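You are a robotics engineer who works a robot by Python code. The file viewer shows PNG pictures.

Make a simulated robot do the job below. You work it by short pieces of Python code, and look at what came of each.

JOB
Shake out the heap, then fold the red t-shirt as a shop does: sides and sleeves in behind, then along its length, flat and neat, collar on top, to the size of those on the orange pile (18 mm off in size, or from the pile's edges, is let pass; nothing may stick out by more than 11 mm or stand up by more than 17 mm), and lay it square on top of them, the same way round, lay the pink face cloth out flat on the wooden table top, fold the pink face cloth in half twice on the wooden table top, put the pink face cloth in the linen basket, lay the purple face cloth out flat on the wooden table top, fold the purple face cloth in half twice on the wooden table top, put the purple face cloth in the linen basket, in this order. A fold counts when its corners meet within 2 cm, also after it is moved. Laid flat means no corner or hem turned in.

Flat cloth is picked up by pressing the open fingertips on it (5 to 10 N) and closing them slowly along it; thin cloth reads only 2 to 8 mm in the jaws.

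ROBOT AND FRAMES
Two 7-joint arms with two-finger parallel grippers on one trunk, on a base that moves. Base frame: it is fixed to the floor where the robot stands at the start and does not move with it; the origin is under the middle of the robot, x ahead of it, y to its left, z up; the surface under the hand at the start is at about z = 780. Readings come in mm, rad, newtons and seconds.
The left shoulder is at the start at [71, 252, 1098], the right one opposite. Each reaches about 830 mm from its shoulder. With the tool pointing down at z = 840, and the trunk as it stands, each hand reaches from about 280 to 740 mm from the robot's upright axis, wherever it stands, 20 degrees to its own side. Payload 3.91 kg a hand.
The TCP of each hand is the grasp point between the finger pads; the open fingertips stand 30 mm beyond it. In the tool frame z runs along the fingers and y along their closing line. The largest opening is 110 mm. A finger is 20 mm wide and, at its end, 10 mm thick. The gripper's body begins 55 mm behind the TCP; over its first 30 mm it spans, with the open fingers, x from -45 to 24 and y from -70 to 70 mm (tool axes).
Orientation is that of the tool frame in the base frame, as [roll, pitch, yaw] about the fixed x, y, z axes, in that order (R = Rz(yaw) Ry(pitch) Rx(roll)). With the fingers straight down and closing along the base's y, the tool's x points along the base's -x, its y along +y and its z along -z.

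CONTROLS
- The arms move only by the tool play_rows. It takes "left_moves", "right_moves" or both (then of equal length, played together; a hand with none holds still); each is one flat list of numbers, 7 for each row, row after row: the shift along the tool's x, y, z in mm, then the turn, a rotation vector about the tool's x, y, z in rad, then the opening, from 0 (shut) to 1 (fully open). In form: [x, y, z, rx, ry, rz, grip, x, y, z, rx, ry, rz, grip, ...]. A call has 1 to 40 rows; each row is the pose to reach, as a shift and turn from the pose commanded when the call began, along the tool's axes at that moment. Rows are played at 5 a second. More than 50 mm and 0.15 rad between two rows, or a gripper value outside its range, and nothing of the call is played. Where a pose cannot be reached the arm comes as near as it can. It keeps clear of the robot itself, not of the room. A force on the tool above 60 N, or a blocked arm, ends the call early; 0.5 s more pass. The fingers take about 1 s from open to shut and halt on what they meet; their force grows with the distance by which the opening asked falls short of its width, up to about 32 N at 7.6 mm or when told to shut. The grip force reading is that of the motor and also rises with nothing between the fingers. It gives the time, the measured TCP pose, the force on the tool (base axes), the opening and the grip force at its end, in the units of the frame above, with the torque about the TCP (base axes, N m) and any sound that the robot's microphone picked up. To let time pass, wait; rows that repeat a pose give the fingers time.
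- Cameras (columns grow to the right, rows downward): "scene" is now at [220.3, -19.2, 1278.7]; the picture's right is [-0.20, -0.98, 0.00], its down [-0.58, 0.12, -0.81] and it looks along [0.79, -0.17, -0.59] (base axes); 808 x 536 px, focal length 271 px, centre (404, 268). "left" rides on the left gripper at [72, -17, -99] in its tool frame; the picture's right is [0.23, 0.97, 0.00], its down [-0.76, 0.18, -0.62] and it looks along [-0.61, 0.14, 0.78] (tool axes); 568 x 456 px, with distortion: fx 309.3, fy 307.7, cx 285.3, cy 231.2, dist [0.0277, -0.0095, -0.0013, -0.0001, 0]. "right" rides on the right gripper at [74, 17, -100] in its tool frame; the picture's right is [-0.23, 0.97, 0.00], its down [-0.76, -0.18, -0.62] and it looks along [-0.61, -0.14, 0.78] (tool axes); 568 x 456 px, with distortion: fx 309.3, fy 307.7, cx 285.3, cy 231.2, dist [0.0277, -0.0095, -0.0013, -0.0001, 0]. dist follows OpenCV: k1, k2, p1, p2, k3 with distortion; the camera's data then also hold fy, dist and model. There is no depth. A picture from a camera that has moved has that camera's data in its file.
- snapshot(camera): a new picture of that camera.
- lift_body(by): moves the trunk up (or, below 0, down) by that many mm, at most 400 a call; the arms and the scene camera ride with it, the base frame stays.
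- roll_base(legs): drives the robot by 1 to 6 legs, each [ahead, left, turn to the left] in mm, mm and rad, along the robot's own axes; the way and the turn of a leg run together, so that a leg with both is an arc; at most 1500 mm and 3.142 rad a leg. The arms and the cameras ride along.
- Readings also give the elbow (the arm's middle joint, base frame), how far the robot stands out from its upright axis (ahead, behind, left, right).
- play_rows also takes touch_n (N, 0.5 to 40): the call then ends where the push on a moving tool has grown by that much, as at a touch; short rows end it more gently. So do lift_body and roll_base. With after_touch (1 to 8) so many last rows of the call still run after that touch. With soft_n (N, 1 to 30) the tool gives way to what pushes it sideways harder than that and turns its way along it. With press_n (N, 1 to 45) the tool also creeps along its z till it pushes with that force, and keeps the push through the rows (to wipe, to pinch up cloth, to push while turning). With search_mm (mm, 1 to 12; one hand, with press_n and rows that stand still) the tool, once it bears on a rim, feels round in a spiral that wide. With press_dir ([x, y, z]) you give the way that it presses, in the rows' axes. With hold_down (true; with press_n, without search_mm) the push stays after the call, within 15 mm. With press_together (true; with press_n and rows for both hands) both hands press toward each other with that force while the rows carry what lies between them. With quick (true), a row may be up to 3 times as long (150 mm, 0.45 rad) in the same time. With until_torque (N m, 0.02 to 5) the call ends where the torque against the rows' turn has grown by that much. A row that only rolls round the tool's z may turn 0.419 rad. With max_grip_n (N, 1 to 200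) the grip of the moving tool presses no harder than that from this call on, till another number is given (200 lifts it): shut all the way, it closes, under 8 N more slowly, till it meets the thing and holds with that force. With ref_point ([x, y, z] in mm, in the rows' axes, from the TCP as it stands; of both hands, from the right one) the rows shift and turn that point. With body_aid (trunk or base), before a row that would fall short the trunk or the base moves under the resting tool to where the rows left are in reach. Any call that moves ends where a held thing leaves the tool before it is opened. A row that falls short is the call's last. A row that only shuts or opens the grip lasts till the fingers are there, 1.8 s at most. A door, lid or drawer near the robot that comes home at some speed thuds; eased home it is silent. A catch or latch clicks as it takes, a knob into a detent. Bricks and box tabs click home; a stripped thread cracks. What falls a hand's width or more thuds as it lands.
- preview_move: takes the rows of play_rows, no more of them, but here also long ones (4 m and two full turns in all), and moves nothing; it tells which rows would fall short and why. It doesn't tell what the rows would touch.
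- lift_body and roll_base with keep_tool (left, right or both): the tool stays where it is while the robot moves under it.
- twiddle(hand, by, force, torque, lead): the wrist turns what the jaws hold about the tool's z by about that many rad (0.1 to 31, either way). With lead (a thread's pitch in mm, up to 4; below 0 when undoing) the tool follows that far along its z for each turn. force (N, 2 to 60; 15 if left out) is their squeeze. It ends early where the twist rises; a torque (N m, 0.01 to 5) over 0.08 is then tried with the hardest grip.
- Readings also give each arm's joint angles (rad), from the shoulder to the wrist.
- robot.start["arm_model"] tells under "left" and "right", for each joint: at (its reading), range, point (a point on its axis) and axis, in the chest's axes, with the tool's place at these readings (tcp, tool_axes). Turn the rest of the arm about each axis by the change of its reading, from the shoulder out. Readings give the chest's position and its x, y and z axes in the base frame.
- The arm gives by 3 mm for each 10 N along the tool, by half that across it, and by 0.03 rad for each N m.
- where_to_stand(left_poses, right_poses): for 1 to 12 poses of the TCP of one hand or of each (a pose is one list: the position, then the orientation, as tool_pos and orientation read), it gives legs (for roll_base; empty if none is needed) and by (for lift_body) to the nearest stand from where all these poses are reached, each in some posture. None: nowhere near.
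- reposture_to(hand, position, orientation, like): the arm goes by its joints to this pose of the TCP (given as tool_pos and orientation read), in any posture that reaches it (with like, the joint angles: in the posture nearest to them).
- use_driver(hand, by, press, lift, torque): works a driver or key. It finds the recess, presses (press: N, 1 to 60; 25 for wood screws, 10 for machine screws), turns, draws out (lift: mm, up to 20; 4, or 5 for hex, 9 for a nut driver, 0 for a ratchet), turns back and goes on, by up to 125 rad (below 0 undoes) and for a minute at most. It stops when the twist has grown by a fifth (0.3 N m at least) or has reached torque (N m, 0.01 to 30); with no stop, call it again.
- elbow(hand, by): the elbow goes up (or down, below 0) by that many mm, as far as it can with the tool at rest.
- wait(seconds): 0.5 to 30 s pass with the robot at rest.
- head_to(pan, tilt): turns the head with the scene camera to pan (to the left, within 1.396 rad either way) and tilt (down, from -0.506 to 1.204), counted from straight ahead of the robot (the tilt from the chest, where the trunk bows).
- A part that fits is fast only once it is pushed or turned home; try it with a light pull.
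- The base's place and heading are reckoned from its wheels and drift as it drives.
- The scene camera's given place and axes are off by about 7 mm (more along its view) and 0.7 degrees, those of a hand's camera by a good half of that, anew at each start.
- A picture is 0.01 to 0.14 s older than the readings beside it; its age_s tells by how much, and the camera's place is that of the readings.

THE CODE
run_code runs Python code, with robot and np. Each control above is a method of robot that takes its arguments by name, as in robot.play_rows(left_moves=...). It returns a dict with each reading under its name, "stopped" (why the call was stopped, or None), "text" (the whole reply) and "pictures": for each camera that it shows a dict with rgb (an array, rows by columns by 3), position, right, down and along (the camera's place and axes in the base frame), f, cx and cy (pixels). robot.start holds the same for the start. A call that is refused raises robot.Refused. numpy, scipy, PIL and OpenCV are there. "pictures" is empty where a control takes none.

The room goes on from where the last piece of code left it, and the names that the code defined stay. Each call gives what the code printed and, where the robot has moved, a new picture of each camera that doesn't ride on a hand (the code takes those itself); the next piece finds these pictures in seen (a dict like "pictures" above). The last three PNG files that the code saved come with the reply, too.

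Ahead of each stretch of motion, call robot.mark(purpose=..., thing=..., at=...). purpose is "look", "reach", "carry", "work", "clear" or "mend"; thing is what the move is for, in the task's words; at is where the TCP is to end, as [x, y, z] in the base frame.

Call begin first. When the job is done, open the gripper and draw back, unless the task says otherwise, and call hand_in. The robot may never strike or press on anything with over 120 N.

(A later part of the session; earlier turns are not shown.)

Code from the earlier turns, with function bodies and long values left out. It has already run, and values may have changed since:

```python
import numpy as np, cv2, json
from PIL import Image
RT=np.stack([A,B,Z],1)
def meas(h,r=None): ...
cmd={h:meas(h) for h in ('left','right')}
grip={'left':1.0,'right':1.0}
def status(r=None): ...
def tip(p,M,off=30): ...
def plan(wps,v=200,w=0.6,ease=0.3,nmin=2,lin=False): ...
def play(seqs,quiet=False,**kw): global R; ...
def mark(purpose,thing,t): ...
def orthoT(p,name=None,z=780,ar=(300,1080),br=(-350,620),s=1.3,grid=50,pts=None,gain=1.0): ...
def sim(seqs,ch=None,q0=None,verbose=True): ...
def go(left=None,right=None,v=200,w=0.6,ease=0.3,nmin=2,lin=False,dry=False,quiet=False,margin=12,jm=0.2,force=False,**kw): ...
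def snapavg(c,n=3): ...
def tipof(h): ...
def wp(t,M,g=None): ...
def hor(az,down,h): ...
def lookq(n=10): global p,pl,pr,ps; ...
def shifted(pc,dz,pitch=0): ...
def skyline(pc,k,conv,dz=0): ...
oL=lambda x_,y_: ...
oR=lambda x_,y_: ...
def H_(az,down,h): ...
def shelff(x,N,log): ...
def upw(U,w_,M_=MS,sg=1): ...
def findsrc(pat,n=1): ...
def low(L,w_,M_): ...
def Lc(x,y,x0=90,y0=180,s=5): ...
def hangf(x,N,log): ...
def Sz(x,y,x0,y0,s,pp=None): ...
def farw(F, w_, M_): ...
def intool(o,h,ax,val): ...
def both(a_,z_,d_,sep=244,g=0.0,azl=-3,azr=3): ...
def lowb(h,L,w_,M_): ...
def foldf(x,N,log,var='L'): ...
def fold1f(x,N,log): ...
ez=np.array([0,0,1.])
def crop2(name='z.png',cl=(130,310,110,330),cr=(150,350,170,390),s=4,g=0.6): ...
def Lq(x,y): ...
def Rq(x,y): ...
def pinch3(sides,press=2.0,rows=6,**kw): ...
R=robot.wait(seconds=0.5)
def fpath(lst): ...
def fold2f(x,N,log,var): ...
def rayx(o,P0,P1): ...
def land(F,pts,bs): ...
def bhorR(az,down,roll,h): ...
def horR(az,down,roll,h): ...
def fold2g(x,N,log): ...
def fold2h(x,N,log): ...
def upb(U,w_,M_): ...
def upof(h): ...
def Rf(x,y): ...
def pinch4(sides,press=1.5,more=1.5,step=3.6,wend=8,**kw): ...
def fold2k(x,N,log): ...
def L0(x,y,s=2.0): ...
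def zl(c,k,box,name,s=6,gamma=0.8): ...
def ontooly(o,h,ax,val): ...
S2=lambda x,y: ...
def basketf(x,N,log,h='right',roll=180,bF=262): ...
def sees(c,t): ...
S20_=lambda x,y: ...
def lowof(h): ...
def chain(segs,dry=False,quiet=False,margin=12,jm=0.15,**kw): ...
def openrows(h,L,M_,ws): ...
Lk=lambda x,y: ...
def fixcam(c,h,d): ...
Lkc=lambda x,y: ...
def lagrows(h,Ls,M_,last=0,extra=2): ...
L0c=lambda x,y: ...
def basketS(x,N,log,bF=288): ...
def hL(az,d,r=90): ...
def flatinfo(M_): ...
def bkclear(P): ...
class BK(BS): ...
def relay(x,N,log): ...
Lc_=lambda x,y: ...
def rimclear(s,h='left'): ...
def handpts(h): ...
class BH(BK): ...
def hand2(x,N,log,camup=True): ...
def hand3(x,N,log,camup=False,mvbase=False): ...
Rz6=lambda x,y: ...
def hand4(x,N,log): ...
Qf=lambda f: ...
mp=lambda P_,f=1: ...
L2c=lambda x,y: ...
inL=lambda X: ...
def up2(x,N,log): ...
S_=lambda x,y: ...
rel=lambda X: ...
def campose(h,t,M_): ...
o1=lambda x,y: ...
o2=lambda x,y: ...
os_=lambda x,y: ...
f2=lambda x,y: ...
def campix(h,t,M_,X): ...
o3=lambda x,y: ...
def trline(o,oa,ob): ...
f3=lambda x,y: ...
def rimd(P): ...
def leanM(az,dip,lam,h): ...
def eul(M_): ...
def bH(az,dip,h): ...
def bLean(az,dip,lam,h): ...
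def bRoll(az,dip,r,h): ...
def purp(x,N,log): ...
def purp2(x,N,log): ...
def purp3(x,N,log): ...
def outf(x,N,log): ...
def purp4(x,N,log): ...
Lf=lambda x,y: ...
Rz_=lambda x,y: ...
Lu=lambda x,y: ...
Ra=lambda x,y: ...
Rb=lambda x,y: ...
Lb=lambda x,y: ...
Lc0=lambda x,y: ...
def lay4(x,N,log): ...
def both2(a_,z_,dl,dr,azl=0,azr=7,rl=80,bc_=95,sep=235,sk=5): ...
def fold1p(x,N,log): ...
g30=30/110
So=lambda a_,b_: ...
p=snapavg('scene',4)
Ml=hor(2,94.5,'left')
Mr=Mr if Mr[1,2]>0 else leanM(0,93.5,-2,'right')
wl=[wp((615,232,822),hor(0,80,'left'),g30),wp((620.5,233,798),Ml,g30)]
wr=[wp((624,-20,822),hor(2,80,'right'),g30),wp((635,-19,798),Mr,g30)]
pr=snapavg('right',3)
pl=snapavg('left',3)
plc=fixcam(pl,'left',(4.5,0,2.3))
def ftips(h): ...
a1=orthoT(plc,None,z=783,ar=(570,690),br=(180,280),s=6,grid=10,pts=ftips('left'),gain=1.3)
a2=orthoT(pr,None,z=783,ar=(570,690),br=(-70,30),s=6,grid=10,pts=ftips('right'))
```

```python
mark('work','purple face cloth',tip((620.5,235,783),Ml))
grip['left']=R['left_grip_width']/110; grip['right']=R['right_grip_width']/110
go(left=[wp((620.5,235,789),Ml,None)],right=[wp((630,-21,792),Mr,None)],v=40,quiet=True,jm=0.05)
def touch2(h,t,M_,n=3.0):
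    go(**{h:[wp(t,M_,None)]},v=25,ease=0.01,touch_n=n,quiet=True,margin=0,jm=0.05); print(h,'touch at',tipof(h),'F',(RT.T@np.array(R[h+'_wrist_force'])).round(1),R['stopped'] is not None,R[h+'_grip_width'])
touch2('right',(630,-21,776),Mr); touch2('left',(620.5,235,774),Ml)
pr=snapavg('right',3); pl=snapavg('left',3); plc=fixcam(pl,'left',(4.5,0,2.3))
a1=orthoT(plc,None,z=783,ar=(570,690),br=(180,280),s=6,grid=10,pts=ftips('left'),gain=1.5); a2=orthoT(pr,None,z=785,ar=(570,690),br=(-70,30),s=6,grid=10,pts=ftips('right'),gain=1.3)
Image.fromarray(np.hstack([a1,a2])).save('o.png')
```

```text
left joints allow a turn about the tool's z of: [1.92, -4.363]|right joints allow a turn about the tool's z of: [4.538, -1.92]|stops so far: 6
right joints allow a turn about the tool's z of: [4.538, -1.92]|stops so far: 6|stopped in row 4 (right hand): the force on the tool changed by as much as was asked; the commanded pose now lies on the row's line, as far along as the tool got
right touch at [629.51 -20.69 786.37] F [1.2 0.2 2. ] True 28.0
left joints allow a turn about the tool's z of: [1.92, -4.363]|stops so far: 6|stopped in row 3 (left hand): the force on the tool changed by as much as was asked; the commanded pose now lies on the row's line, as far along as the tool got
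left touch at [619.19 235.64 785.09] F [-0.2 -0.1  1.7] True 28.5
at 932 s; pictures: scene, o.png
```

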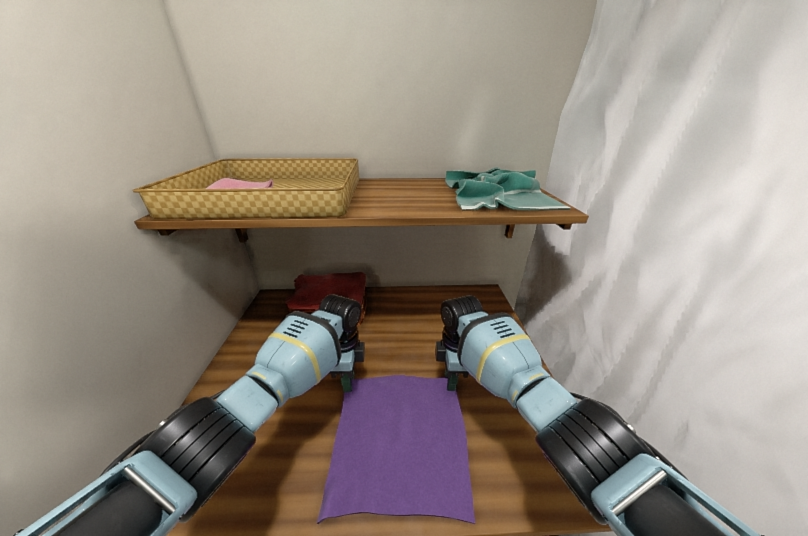

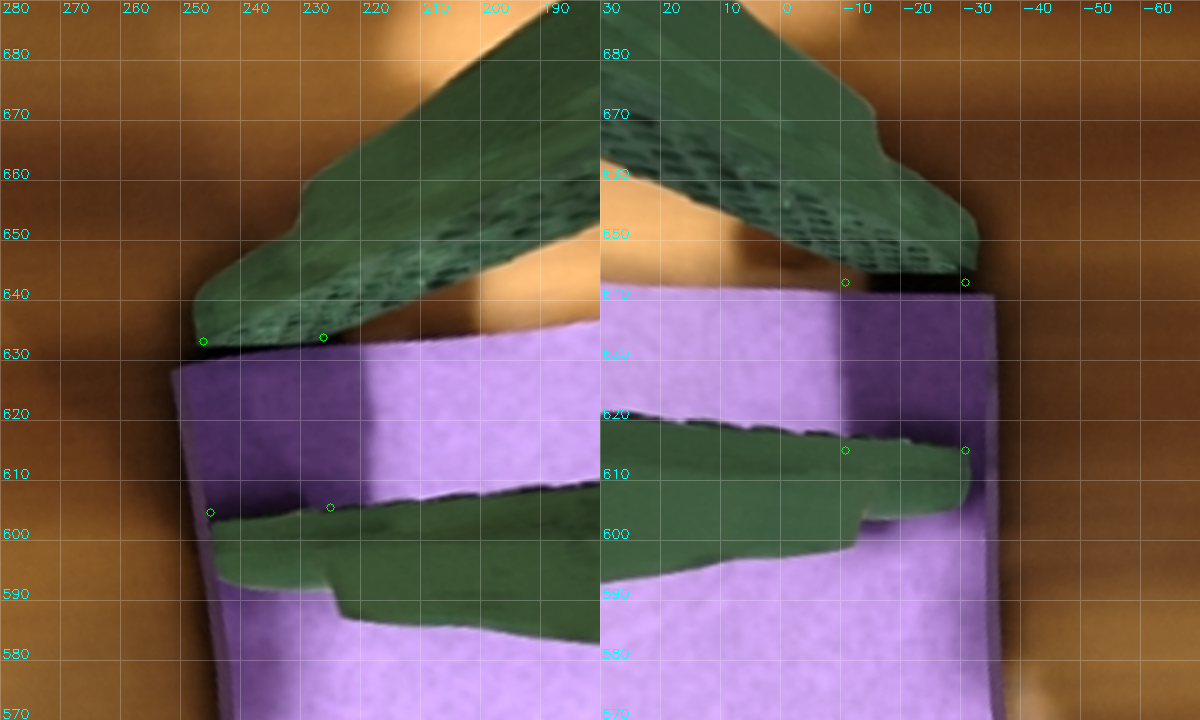

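```python
pinch4({'left':-1,'right':1},press=1.5,more=1.5)
pr=snapavg('right',3); pl=snapavg('left',3); plc=fixcam(pl,'left',(4.5,0,2.3))
a1=(255*(pl['rgb'][110:310,190:400]/255.)**0.6).astype(np.uint8); a2=(255*(pr['rgb'][110:310,170:380]/255.)**0.7).astype(np.uint8)
Image.fromarray(cv2.resize(np.hstack([a1,a2]),None,fx=3.6,fy=3.6,interpolation=cv2.INTER_CUBIC)).save('z.png')
```

```text
Traceback (most recent call last):
  File "code541", line 1, in <module>
    pinch4({'left':-1,'right':1},press=1.5,more=1.5)
    ~~~~~~^^^^^^^^^^^^^^^^^^^^^^^^^^^^^^^^^^^^^^^^^^
  File "code404", line 11, in pinch4
    return play(seqs,**kw)
  File "code8", line 63, in play
    R=robot.play_rows(**{h+'_moves':torows(h,s[i:i+40]) for h,s in seqs.items()},**kw)
Refused: give rows for one hand, or as many for the one as for the other
at 932 s; pictures: none, as the robot has not moved
```

```python
pinch4({'left':-1,'right':1},press=1.5,more=1.5,step=3.3)
pr=snapavg('right',3); pl=snapavg('left',3); plc=fixcam(pl,'left',(4.5,0,2.3))
a1=(255*(pl['rgb'][110:310,190:400]/255.)**0.6).astype(np.uint8); a2=(255*(pr['rgb'][110:310,170:380]/255.)**0.7).astype(np.uint8)
Image.fromarray(cv2.resize(np.hstack([a1,a2]),None,fx=3.6,fy=3.6,interpolation=cv2.INTER_CUBIC)).save('z.png')
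```

```text
left joints allow a turn about the tool's z of: [1.92, -4.363]|right joints allow a turn about the tool's z of: [4.538, -1.92]|stops so far: 6|stopped in row 6 (right hand): the held thing left the tool; the commanded pose is now the measured one
t 933.7 stopped stopped in row 6 (right hand): the held thing left the tool; the commanded pose is now the measured one
  left [612.8 234.5 814.9] z [-0.08 -0.01 -1.  ] y [ 1.    0.04 -0.08] w 13.8 gf 1.0 F [ 0.1 -0.1  1.4] elb [ 342.  353. 1019.] q [ 1.26  0.05 -0.69  0.83  0.6  -1.67 -1.09]
  right [622.8 -21.6 817.3] z [-0.05  0.03 -1.  ] y [-1.   -0.    0.05] w 13.2 gf 1.7 F [1.8 0.6 1.8] elb [ 347. -141. 1023.] q [ 1.28  0.02 -0.64  0.78  0.57 -1.64 -1.14]
at 934 s; pictures: scene, z.png
```

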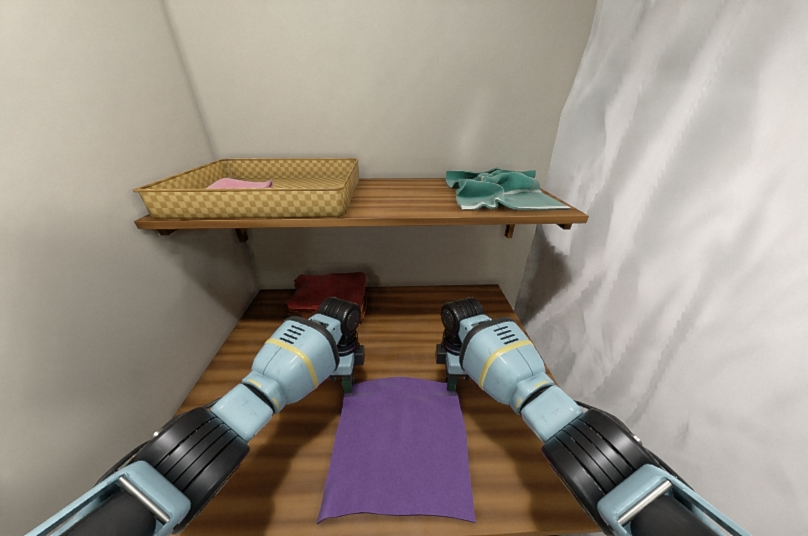

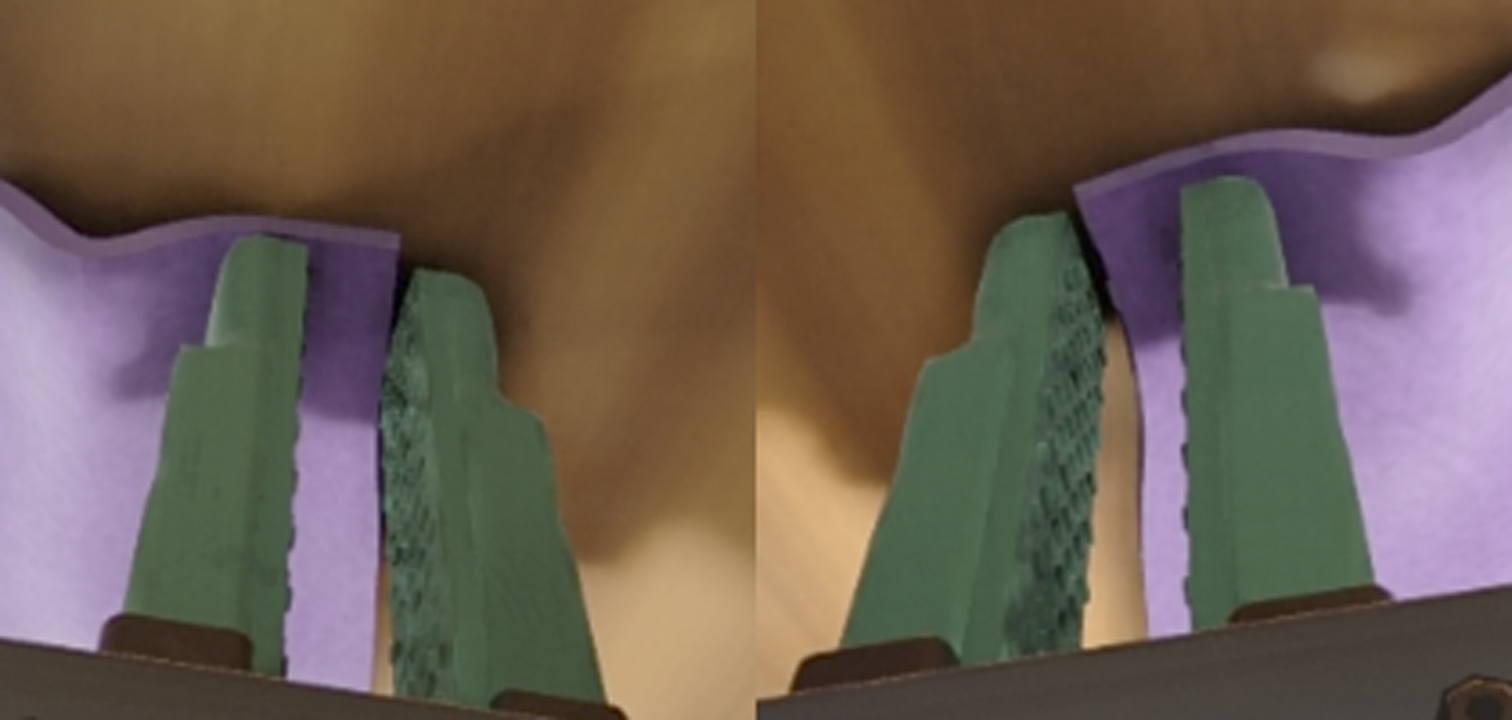

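```python
Ml=hor(2,91,'left'); Mr=hor(0,91,'right')
mark('mend','purple face cloth',tip((608,235,783),Ml))
g31=31/110
go(left=[wp((610,235,792),Ml,0.18),wp((608,235,794),Ml,g31)],right=[wp((621,-21,793),Mr,0.18),wp((619,-21,795),Mr,g31)],v=30,nmin=4,jm=0.05,quiet=True); status()
p=snapavg('scene',3); pr=snapavg('right',3); pl=snapavg('left',3); plc=fixcam(pl,'left',(4.5,0,2.3))
a1=orthoT(plc,None,z=784,ar=(540,670),br=(180,280),s=6,grid=10,pts=ftips('left'),gain=1.5); a2=orthoT(pr,None,z=785,ar=(540,670),br=(-70,30),s=6,grid=10,pts=ftips('right'),gain=1.3)
Image.fromarray(np.hstack([a1,a2])).save('o.png')
```

```text
left joints allow a turn about the tool's z of: [2.094, -4.189]|right joints allow a turn about the tool's z of: [4.363, -2.094]|stops so far: 6
t 935.0 stopped None
  left [609.  235.1 823.1] z [-0.01 -0.01 -1.  ] y [ 1.    0.04 -0.01] w 31.5 gf 0.0 F [-0.3 -0.3 -0.1] elb [ 332.  368. 1005.] q [ 1.21  0.1  -0.69  0.99  0.58 -1.69 -1.04]
  right [619.6 -21.1 824.3] z [-0.   -0.01 -1.  ] y [-1. -0.  0.] w 30.8 gf 0.1 F [ 0.8  0.4 -0.2] elb [ 340. -149. 1013.] q [ 1.24  0.05 -0.67  0.91  0.53 -1.67 -1.09]
at 935 s; pictures: scene, o.png
```

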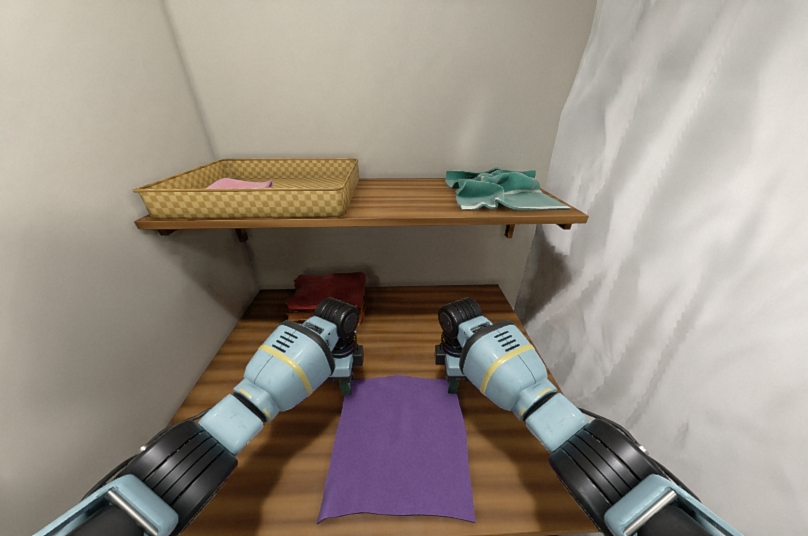

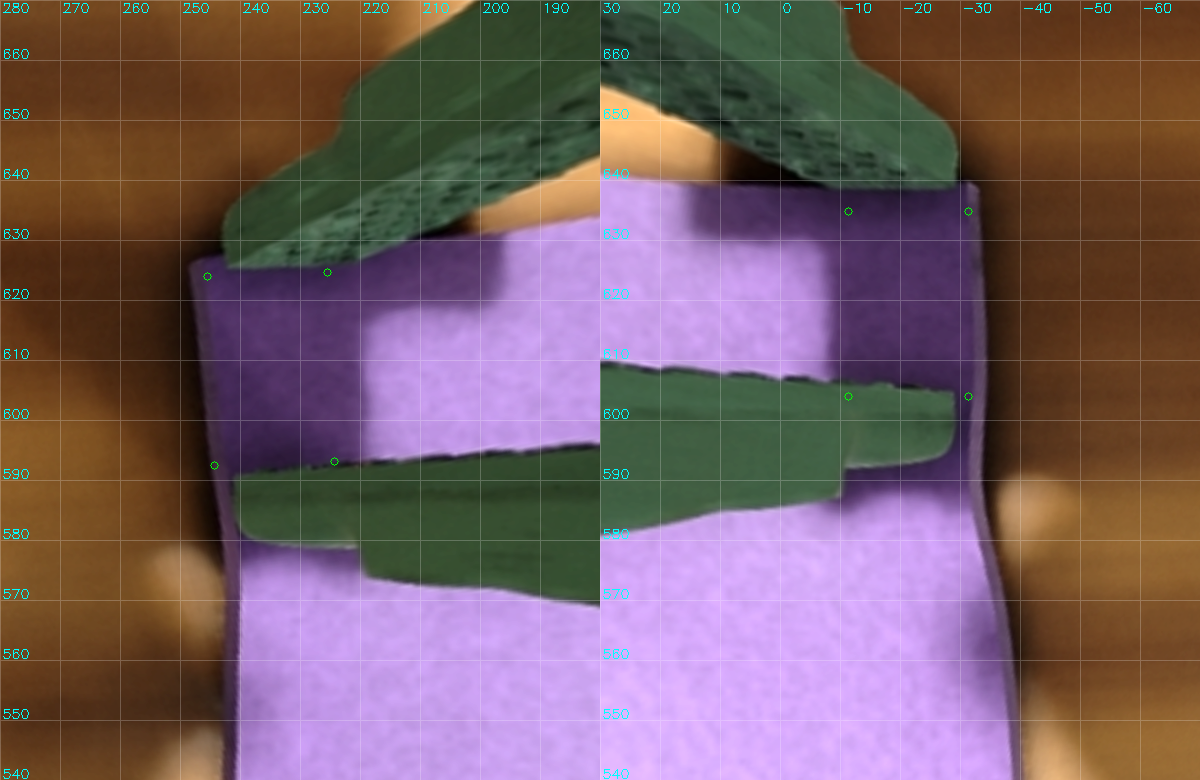

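```python
Ml=hor(2,90.5,'left'); Mr=hor(0,90.5,'right')
grip['left']=R['left_grip_width']/110; grip['right']=R['right_grip_width']/110
mark('work','purple face cloth',tip((609,233.5,784),Ml))
go(left=[wp((609,233.5,784.5),Ml,None)],right=[wp((619.5,-20,785.5),Mr,None)],v=20,nmin=3,jm=0.05,quiet=True); status()
```

```text
left joints allow a turn about the tool's z of: [2.094, -4.363]|right joints allow a turn about the tool's z of: [4.363, -2.094]|stops so far: 6
t 936.1 stopped None
  left [608.5 233.4 814.9] z [-0.   -0.01 -1.  ] y [ 1.    0.04 -0.  ] w 31.5 gf 0.1 F [-0.1  0.5  2.3] elb [ 330.  365. 1003.] q [ 1.2   0.09 -0.69  0.97  0.57 -1.66 -1.04]
  right [619.9 -20.4 817.3] z [-0.   -0.01 -1.  ] y [-1. -0.  0.] w 30.8 gf 0.0 F [-0.1 -0.   5.1] elb [ 340. -145. 1013.] q [ 1.24  0.04 -0.67  0.88  0.53 -1.64 -1.1 ]
at 936 s; pictures: scene
```

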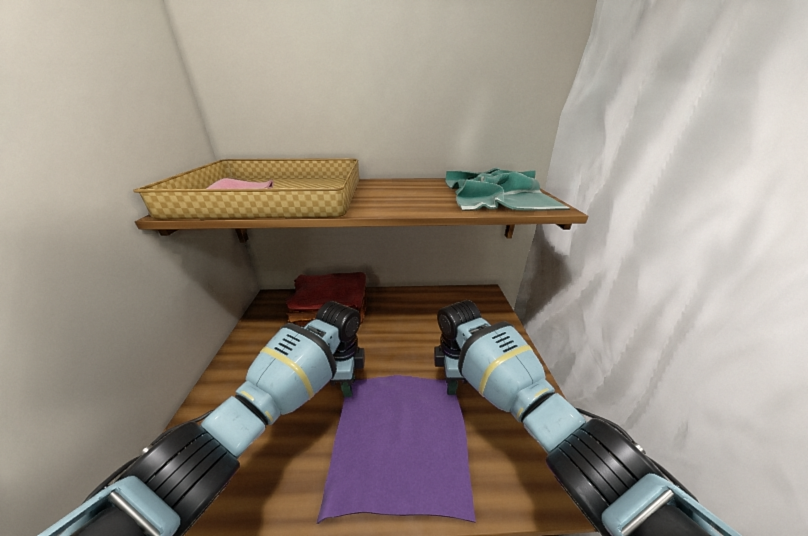

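```python
def pinch5(sides,press,more=0.3,n=5,wend=7,stay=1.0,**kw):
    seqs={}
    for h,sg in sides.items():
        p_,M_=cmd[h]; w0=grip[h]*110; ws=list(np.linspace(w0,14,n+1))+[wend,wend,wend]; gs=[w0]+list(np.linspace(w0,14,n+1))+[0,0]; o=[]
        for w_,g_ in zip(ws,gs):
            f_=(w0-w_)/2; o.append((p_+stay*sg*M_[:,1]*f_-ez*(press[h]+more*f_/((w0-wend)/2)),M_,g_/110))
        o.append(o[-1]); seqs[h]=o
    return play(seqs,**kw)
pinch5({'left':-1,'right':1},{'left':1.5,'right':0.4})
pr=snapavg('right',3); pl=snapavg('left',3); plc=fixcam(pl,'left',(4.5,0,2.3))
def both_tips():
    a1=(255*(pl['rgb'][110:310,190:400]/255.)**0.6).astype(np.uint8); a2=(255*(pr['rgb'][110:310,170:380]/255.)**0.7).astype(np.uint8)
    Image.fromarray(cv2.resize(np.hstack([a1,a2]),None,fx=3.6,fy=3.6,interpolation=cv2.INTER_CUBIC)).save('z.png')
both_tips()
```

```text
left joints allow a turn about the tool's z of: [2.094, -3.84]|right joints allow a turn about the tool's z of: [3.84, -2.094]|stops so far: 6
t 939.1 stopped None
  left [597.5 232.8 814.6] z [ 0.   -0.01 -1.  ] y [1.   0.03 0.  ] w 0.0 gf 23.6 F [ 0.9 -1.1  5.2] elb [322. 373. 993.] q [ 1.17  0.12 -0.7   1.05  0.57 -1.68 -1.02]
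  right [607.8 -19.7 817.1] z [ 0.  0. -1.] y [-1. -0. -0.] w 0.0 gf 24.8 F [0.1 1.1 7.2] elb [ 330. -155. 1000.] q [ 1.19  0.07 -0.66  0.98  0.53 -1.67 -1.07]
at 939 s; pictures: scene, z.png
```

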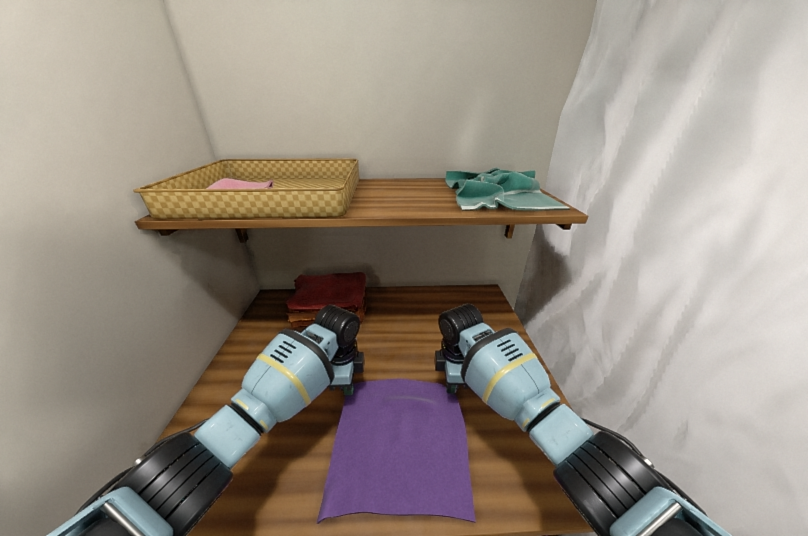

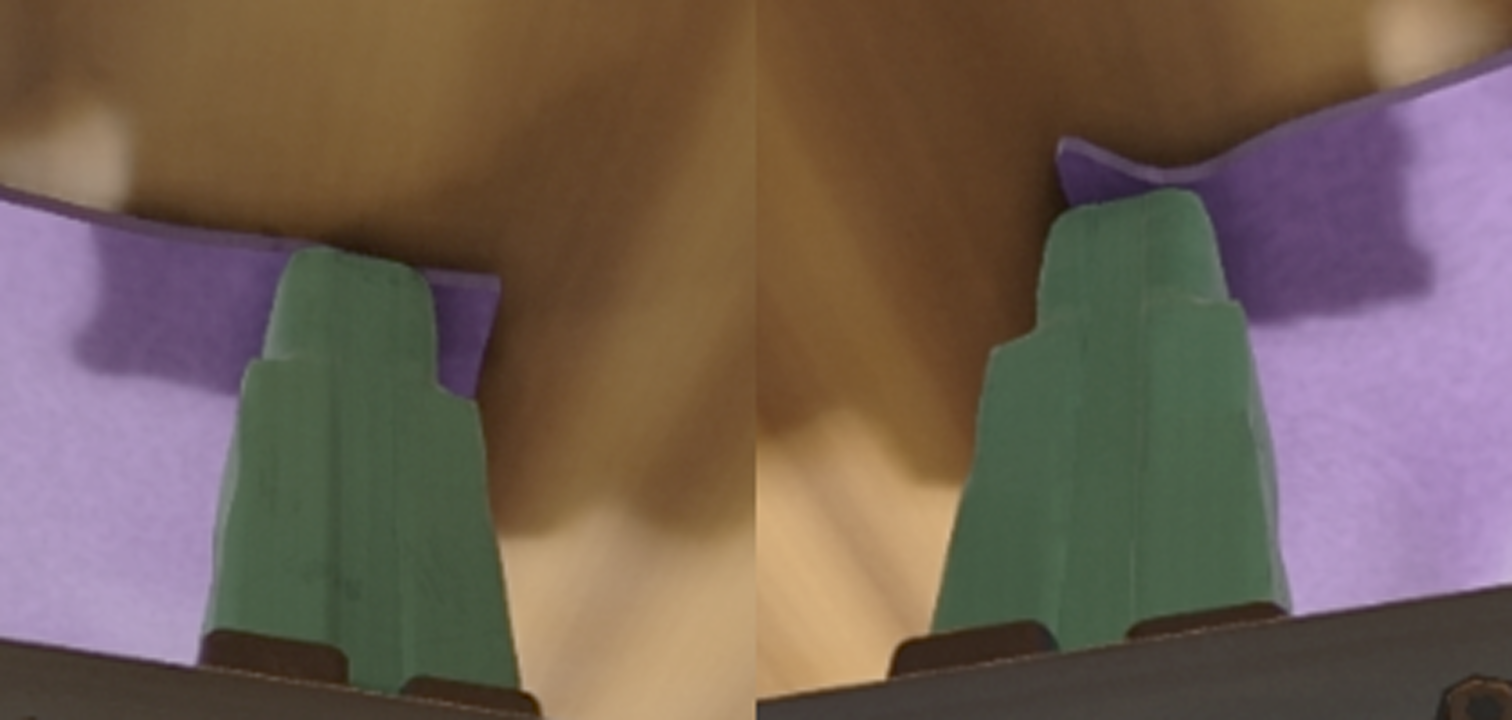

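```python
import linecache
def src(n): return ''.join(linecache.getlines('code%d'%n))
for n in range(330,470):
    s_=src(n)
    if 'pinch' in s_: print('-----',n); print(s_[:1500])
```

```text
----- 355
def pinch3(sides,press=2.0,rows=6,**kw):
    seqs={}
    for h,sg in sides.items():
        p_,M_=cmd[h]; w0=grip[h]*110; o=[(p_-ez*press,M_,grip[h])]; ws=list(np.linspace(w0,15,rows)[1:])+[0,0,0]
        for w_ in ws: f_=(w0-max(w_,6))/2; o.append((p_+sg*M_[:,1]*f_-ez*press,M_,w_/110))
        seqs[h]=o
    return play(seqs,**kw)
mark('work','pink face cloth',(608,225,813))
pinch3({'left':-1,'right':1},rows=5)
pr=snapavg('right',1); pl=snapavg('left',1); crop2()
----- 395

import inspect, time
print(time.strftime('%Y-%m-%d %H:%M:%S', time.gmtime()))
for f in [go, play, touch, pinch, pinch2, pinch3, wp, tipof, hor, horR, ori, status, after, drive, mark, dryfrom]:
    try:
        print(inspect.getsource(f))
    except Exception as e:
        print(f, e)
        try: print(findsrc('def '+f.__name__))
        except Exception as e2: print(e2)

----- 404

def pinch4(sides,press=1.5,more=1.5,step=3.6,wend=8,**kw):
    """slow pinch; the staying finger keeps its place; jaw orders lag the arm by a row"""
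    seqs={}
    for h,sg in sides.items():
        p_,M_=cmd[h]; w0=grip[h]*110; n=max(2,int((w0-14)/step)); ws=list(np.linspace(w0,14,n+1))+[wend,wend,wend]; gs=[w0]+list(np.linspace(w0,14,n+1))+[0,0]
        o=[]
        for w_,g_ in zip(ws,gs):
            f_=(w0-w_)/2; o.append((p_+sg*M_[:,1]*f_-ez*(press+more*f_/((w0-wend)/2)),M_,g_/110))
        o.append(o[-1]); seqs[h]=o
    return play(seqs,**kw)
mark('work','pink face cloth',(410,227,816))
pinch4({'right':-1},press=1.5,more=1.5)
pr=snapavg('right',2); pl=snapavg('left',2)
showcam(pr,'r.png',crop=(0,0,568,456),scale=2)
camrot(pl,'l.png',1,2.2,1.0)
at 939 s; pictures: none, as the robot has not moved
```

```python
Ml=hor(2,91,'left'); Mr=hor(0,91,'right'); g50=50/110
mark('mend','purple face cloth',tip((602,233,784),Ml))
go(left=[wp((598,233,792),Ml,0.0),wp((601,233,795),Ml,g50)],right=[wp((608.5,-20,794),Mr,0.0),wp((612,-20,797),Mr,g50)],v=25,nmin=5,jm=0.05,quiet=True); status()
p=snapavg('scene',3); pr=snapavg('right',3); pl=snapavg('left',3); plc=fixcam(pl,'left',(4.5,0,2.3))
a1=orthoT(plc,None,z=784,ar=(530,670),br=(180,280),s=6,grid=10,pts=ftips('left'),gain=1.5); a2=orthoT(pr,None,z=786,ar=(530,670),br=(-70,30),s=6,grid=10,pts=ftips('right'),gain=1.3)
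Image.fromarray(np.hstack([a1,a2])).save('o.png'); orthoT(p,'o2.png',z=783,ar=(280,760),br=(-150,350),s=2.4,grid=50,gain=1.3)
```

```text
left joints allow a turn about the tool's z of: [2.094, -4.014]|right joints allow a turn about the tool's z of: [4.014, -2.094]|stops so far: 6
t 940.6 stopped None
  left [601.4 233.4 824.3] z [-0.02 -0.01 -1.  ] y [ 1.    0.03 -0.02] w 49.8 gf 0.0 F [-0.4 -0.1  0.1] elb [ 328.  370. 1000.] q [ 1.19  0.11 -0.69  1.03  0.58 -1.71 -1.03]
  right [612.5 -20.2 826.4] z [-0.01 -0.01 -1.  ] y [-1.    0.    0.01] w 50.5 gf 0.1 F [ 0.8  0.5 -0.2] elb [ 336. -153. 1007.] q [ 1.22  0.06 -0.66  0.96  0.53 -1.7  -1.07]
at 941 s; pictures: scene, o.png, o2.png
```

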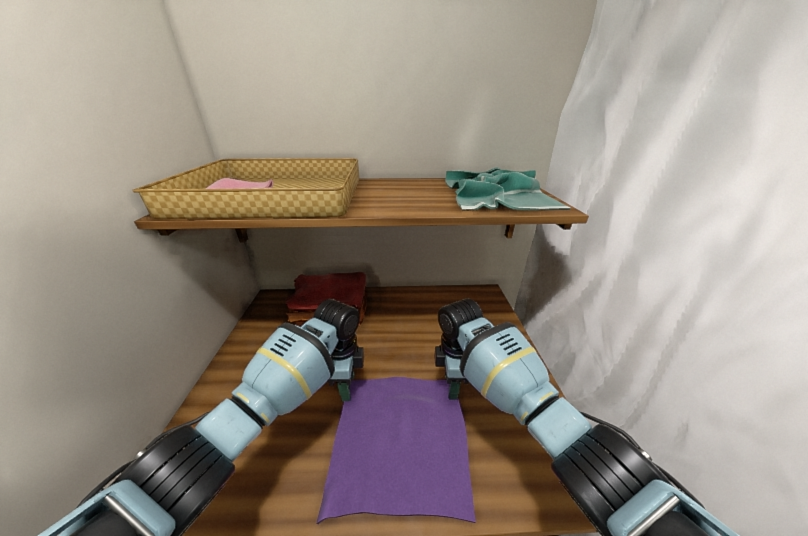

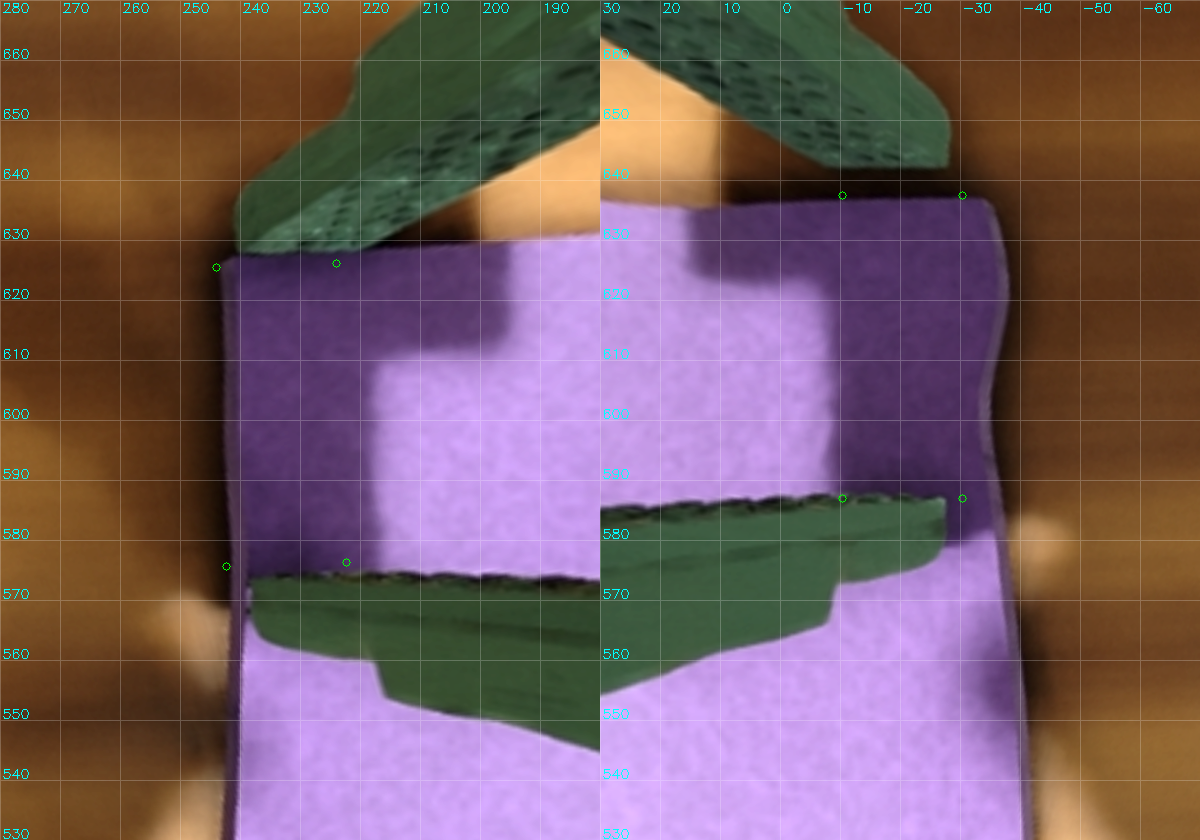

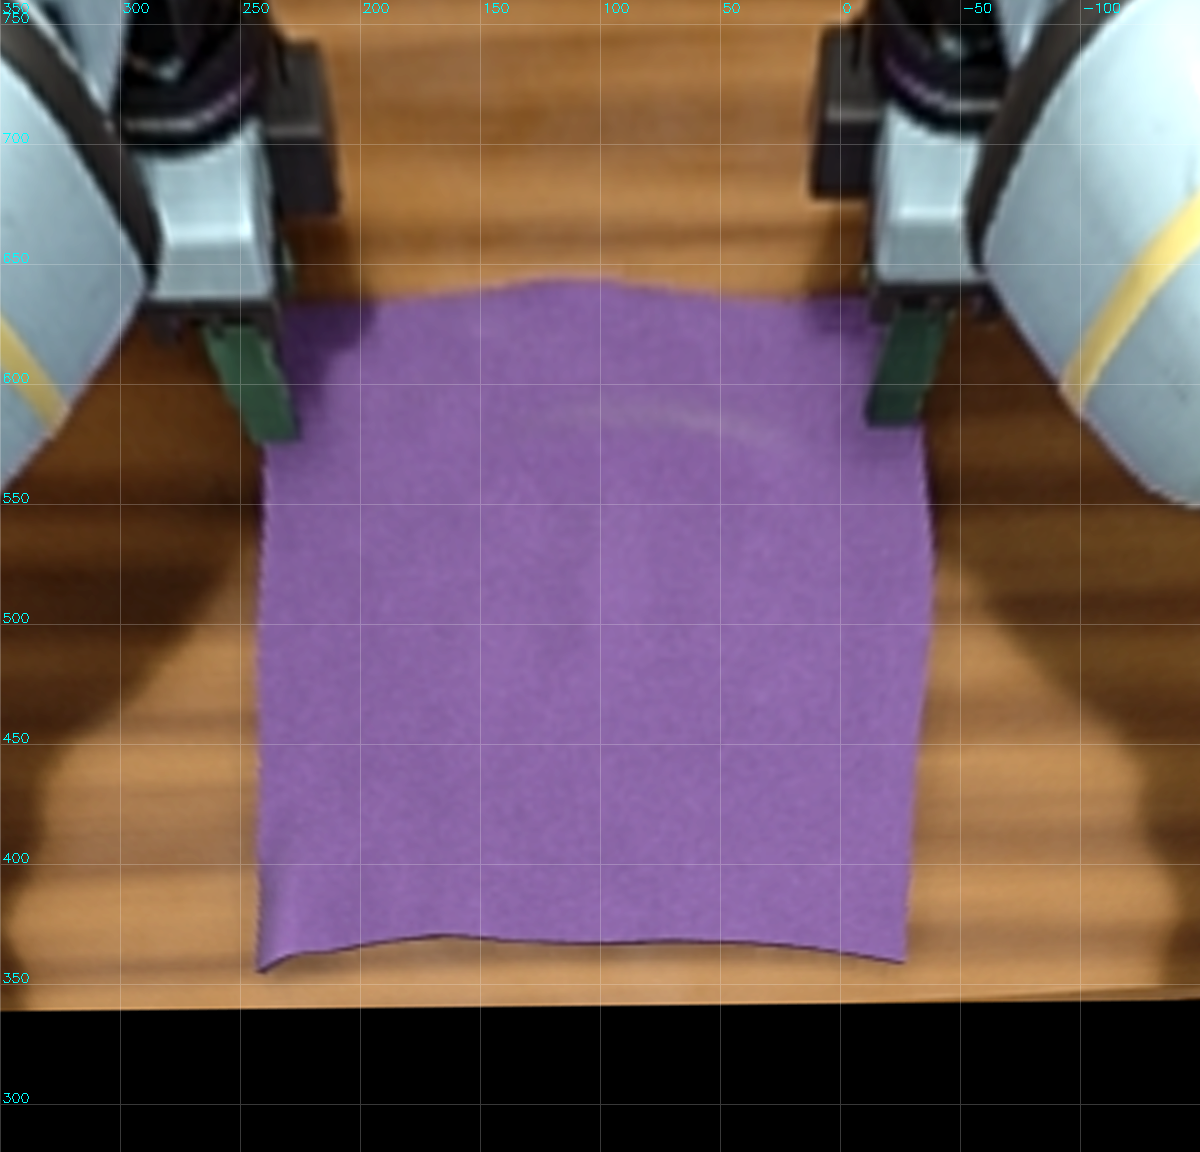

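```python
Ml=hor(3,91.5,'left'); Mr=hor(-1,91.5,'right')
grip['left']=R['left_grip_width']/110; grip['right']=R['right_grip_width']/110
mark('work','purple face cloth',tip((605,229.5,783),Ml))
go(left=[wp((605.5,229.5,790),Ml,None),wp((605.5,229.5,782),Ml,None)],right=[wp((612,-22,792),Mr,None),wp((612,-22,784.3),Mr,None)],v=20,nmin=4,jm=0.05,quiet=True); status()
pr=snapavg('right',2); pl=snapavg('left',2); both_tips()
```

```text
left joints allow a turn about the tool's z of: [2.094, -4.363]|right joints allow a turn about the tool's z of: [4.189, -2.094]|stops so far: 6
t 942.1 stopped None
  left [606.2 229.3 814.2] z [-0.02 -0.01 -1.  ] y [ 1.    0.05 -0.02] w 49.5 gf 0.0 F [-1.   0.2  6.2] elb [ 331.  361. 1004.] q [ 1.21  0.08 -0.69  0.95  0.57 -1.67 -1.03]
  right [612.9 -21.6 816.6] z [-0.02 -0.01 -1.  ] y [-1.    0.01  0.02] w 50.5 gf 0.1 F [ 0.8 -0.6  5.7] elb [ 337. -150. 1008.] q [ 1.22  0.05 -0.67  0.92  0.53 -1.67 -1.08]
at 942 s; pictures: scene, z.png
```

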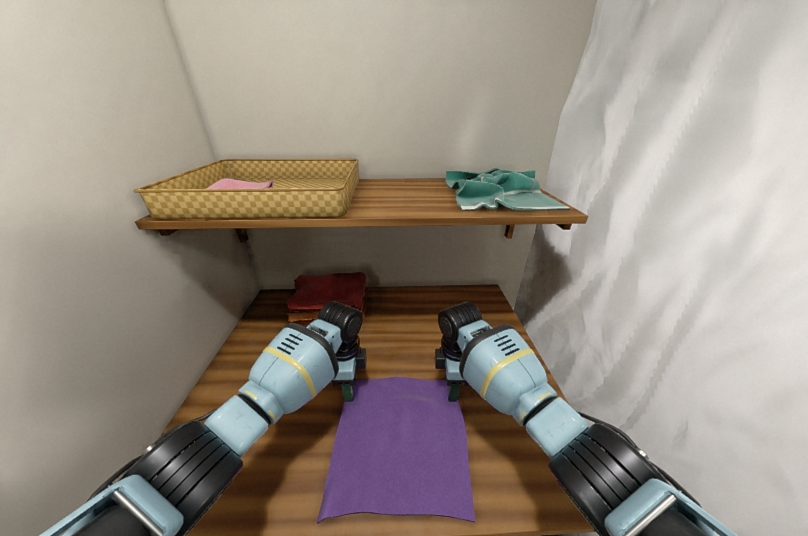

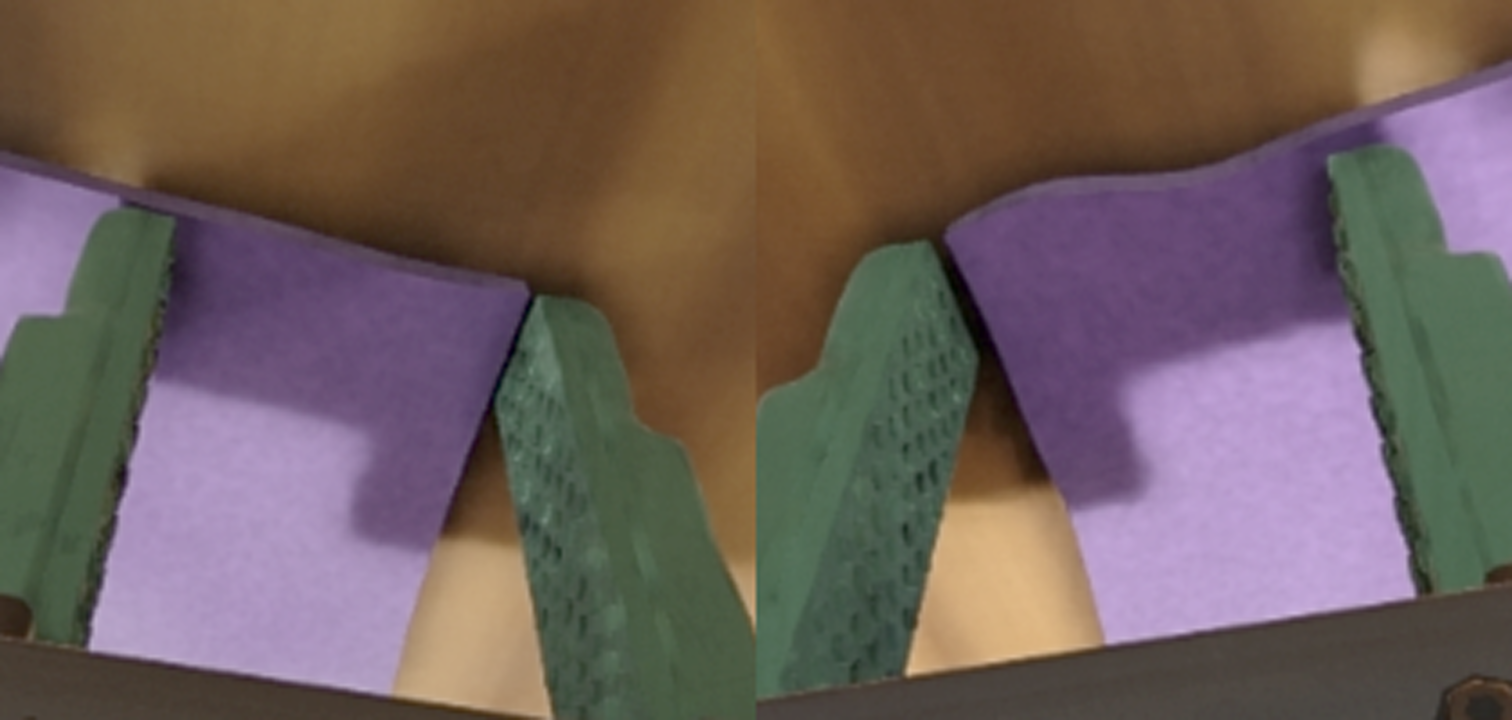

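```python
def sweep(sides,ws,press,stay=1.0,last=None):
    seqs={}
    for h,sg in sides.items():
        p_,M_=cmd[h]; w0=grip[h]*110; gs=[w0]+list(ws); o=[]
        for w_,g_ in zip(list(ws)+[ws[-1]],gs):
            f_=(w0-max(w_,6))/2; o.append((p_+stay*sg*M_[:,1]*f_-ez*press[h],M_,g_/110))
        if last is not None: o+=[o[-1]]*last
        seqs[h]=o
    return play(seqs)
sweep({'left':-1,'right':1},[45,40,35,30],{'left':0.8,'right':0.9})
pr=snapavg('right',2); pl=snapavg('left',2); both_tips()
```

```text
left joints allow a turn about the tool's z of: [2.094, -4.014]|right joints allow a turn about the tool's z of: [3.84, -2.094]|stops so far: 6
t 943.8 stopped None
  left [597.6 228.7 814.1] z [-0.02 -0.01 -1.  ] y [ 1.    0.05 -0.02] w 29.2 gf 0.2 F [ 1.  -0.6  7.1] elb [326. 367. 996.] q [ 1.18  0.1  -0.69  1.02  0.58 -1.69 -1.01]
  right [602.9 -21.2 816.4] z [-0.01 -0.   -1.  ] y [-1.    0.01  0.01] w 29.2 gf 0.2 F [ 1.8 -0.1  7.6] elb [ 330. -156.  998.] q [ 1.18  0.07 -0.66  1.    0.53 -1.7  -1.05]
at 944 s; pictures: scene, z.png
```

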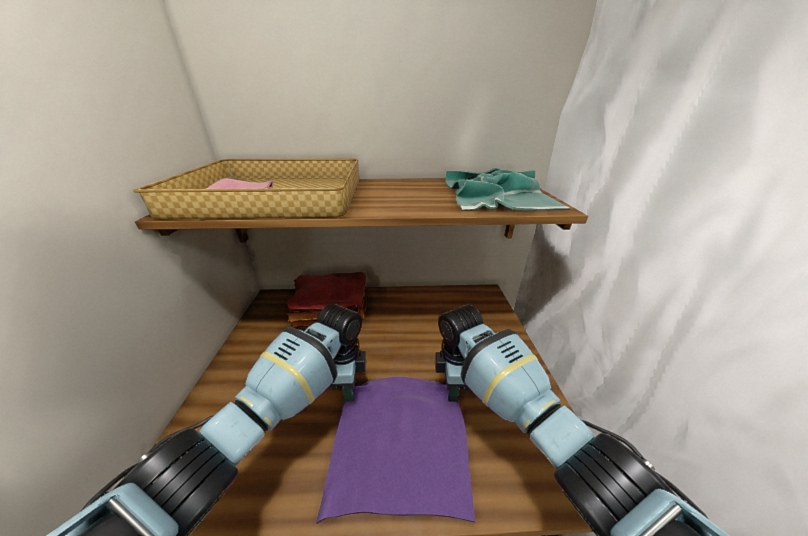

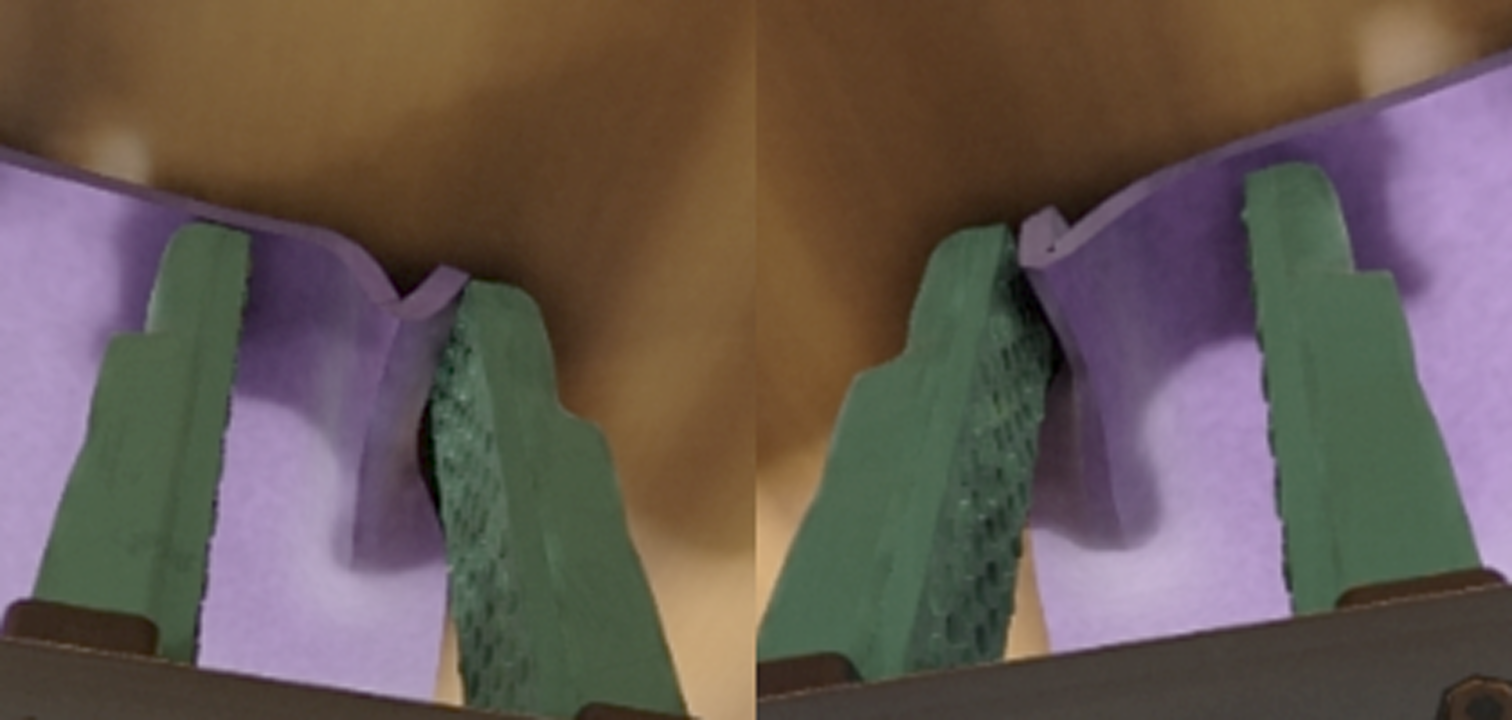

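```python
sweep({'left':-1,'right':1},[25,20,15,0],{'left':-0.5,'right':-0.5},last=2)
pr=snapavg('right',2); pl=snapavg('left',2); both_tips()
```

```text
left joints allow a turn about the tool's z of: [2.269, -3.491]|right joints allow a turn about the tool's z of: [3.491, -2.094]|stops so far: 6|stopped in row 4 (right hand): the held thing left the tool; the commanded pose is now the measured one
t 945.7 stopped stopped in row 4 (right hand): the held thing left the tool; the commanded pose is now the measured one
  left [586.2 227.3 815.4] z [-0.01 -0.01 -1.  ] y [ 1.    0.05 -0.01] w 14.0 gf 1.3 F [ 0.4 -0.8  1.1] elb [317. 374. 986.] q [ 1.14  0.12 -0.69  1.11  0.57 -1.72 -0.98]
  right [592.2 -21.4 817.9] z [-0.01 -0.   -1.  ] y [-1.    0.01  0.01] w 14.5 gf 1.5 F [1.4 0.6 1. ] elb [ 322. -165.  988.] q [ 1.15  0.1  -0.66  1.09  0.53 -1.73 -1.02]
at 946 s; pictures: scene, z.png
```

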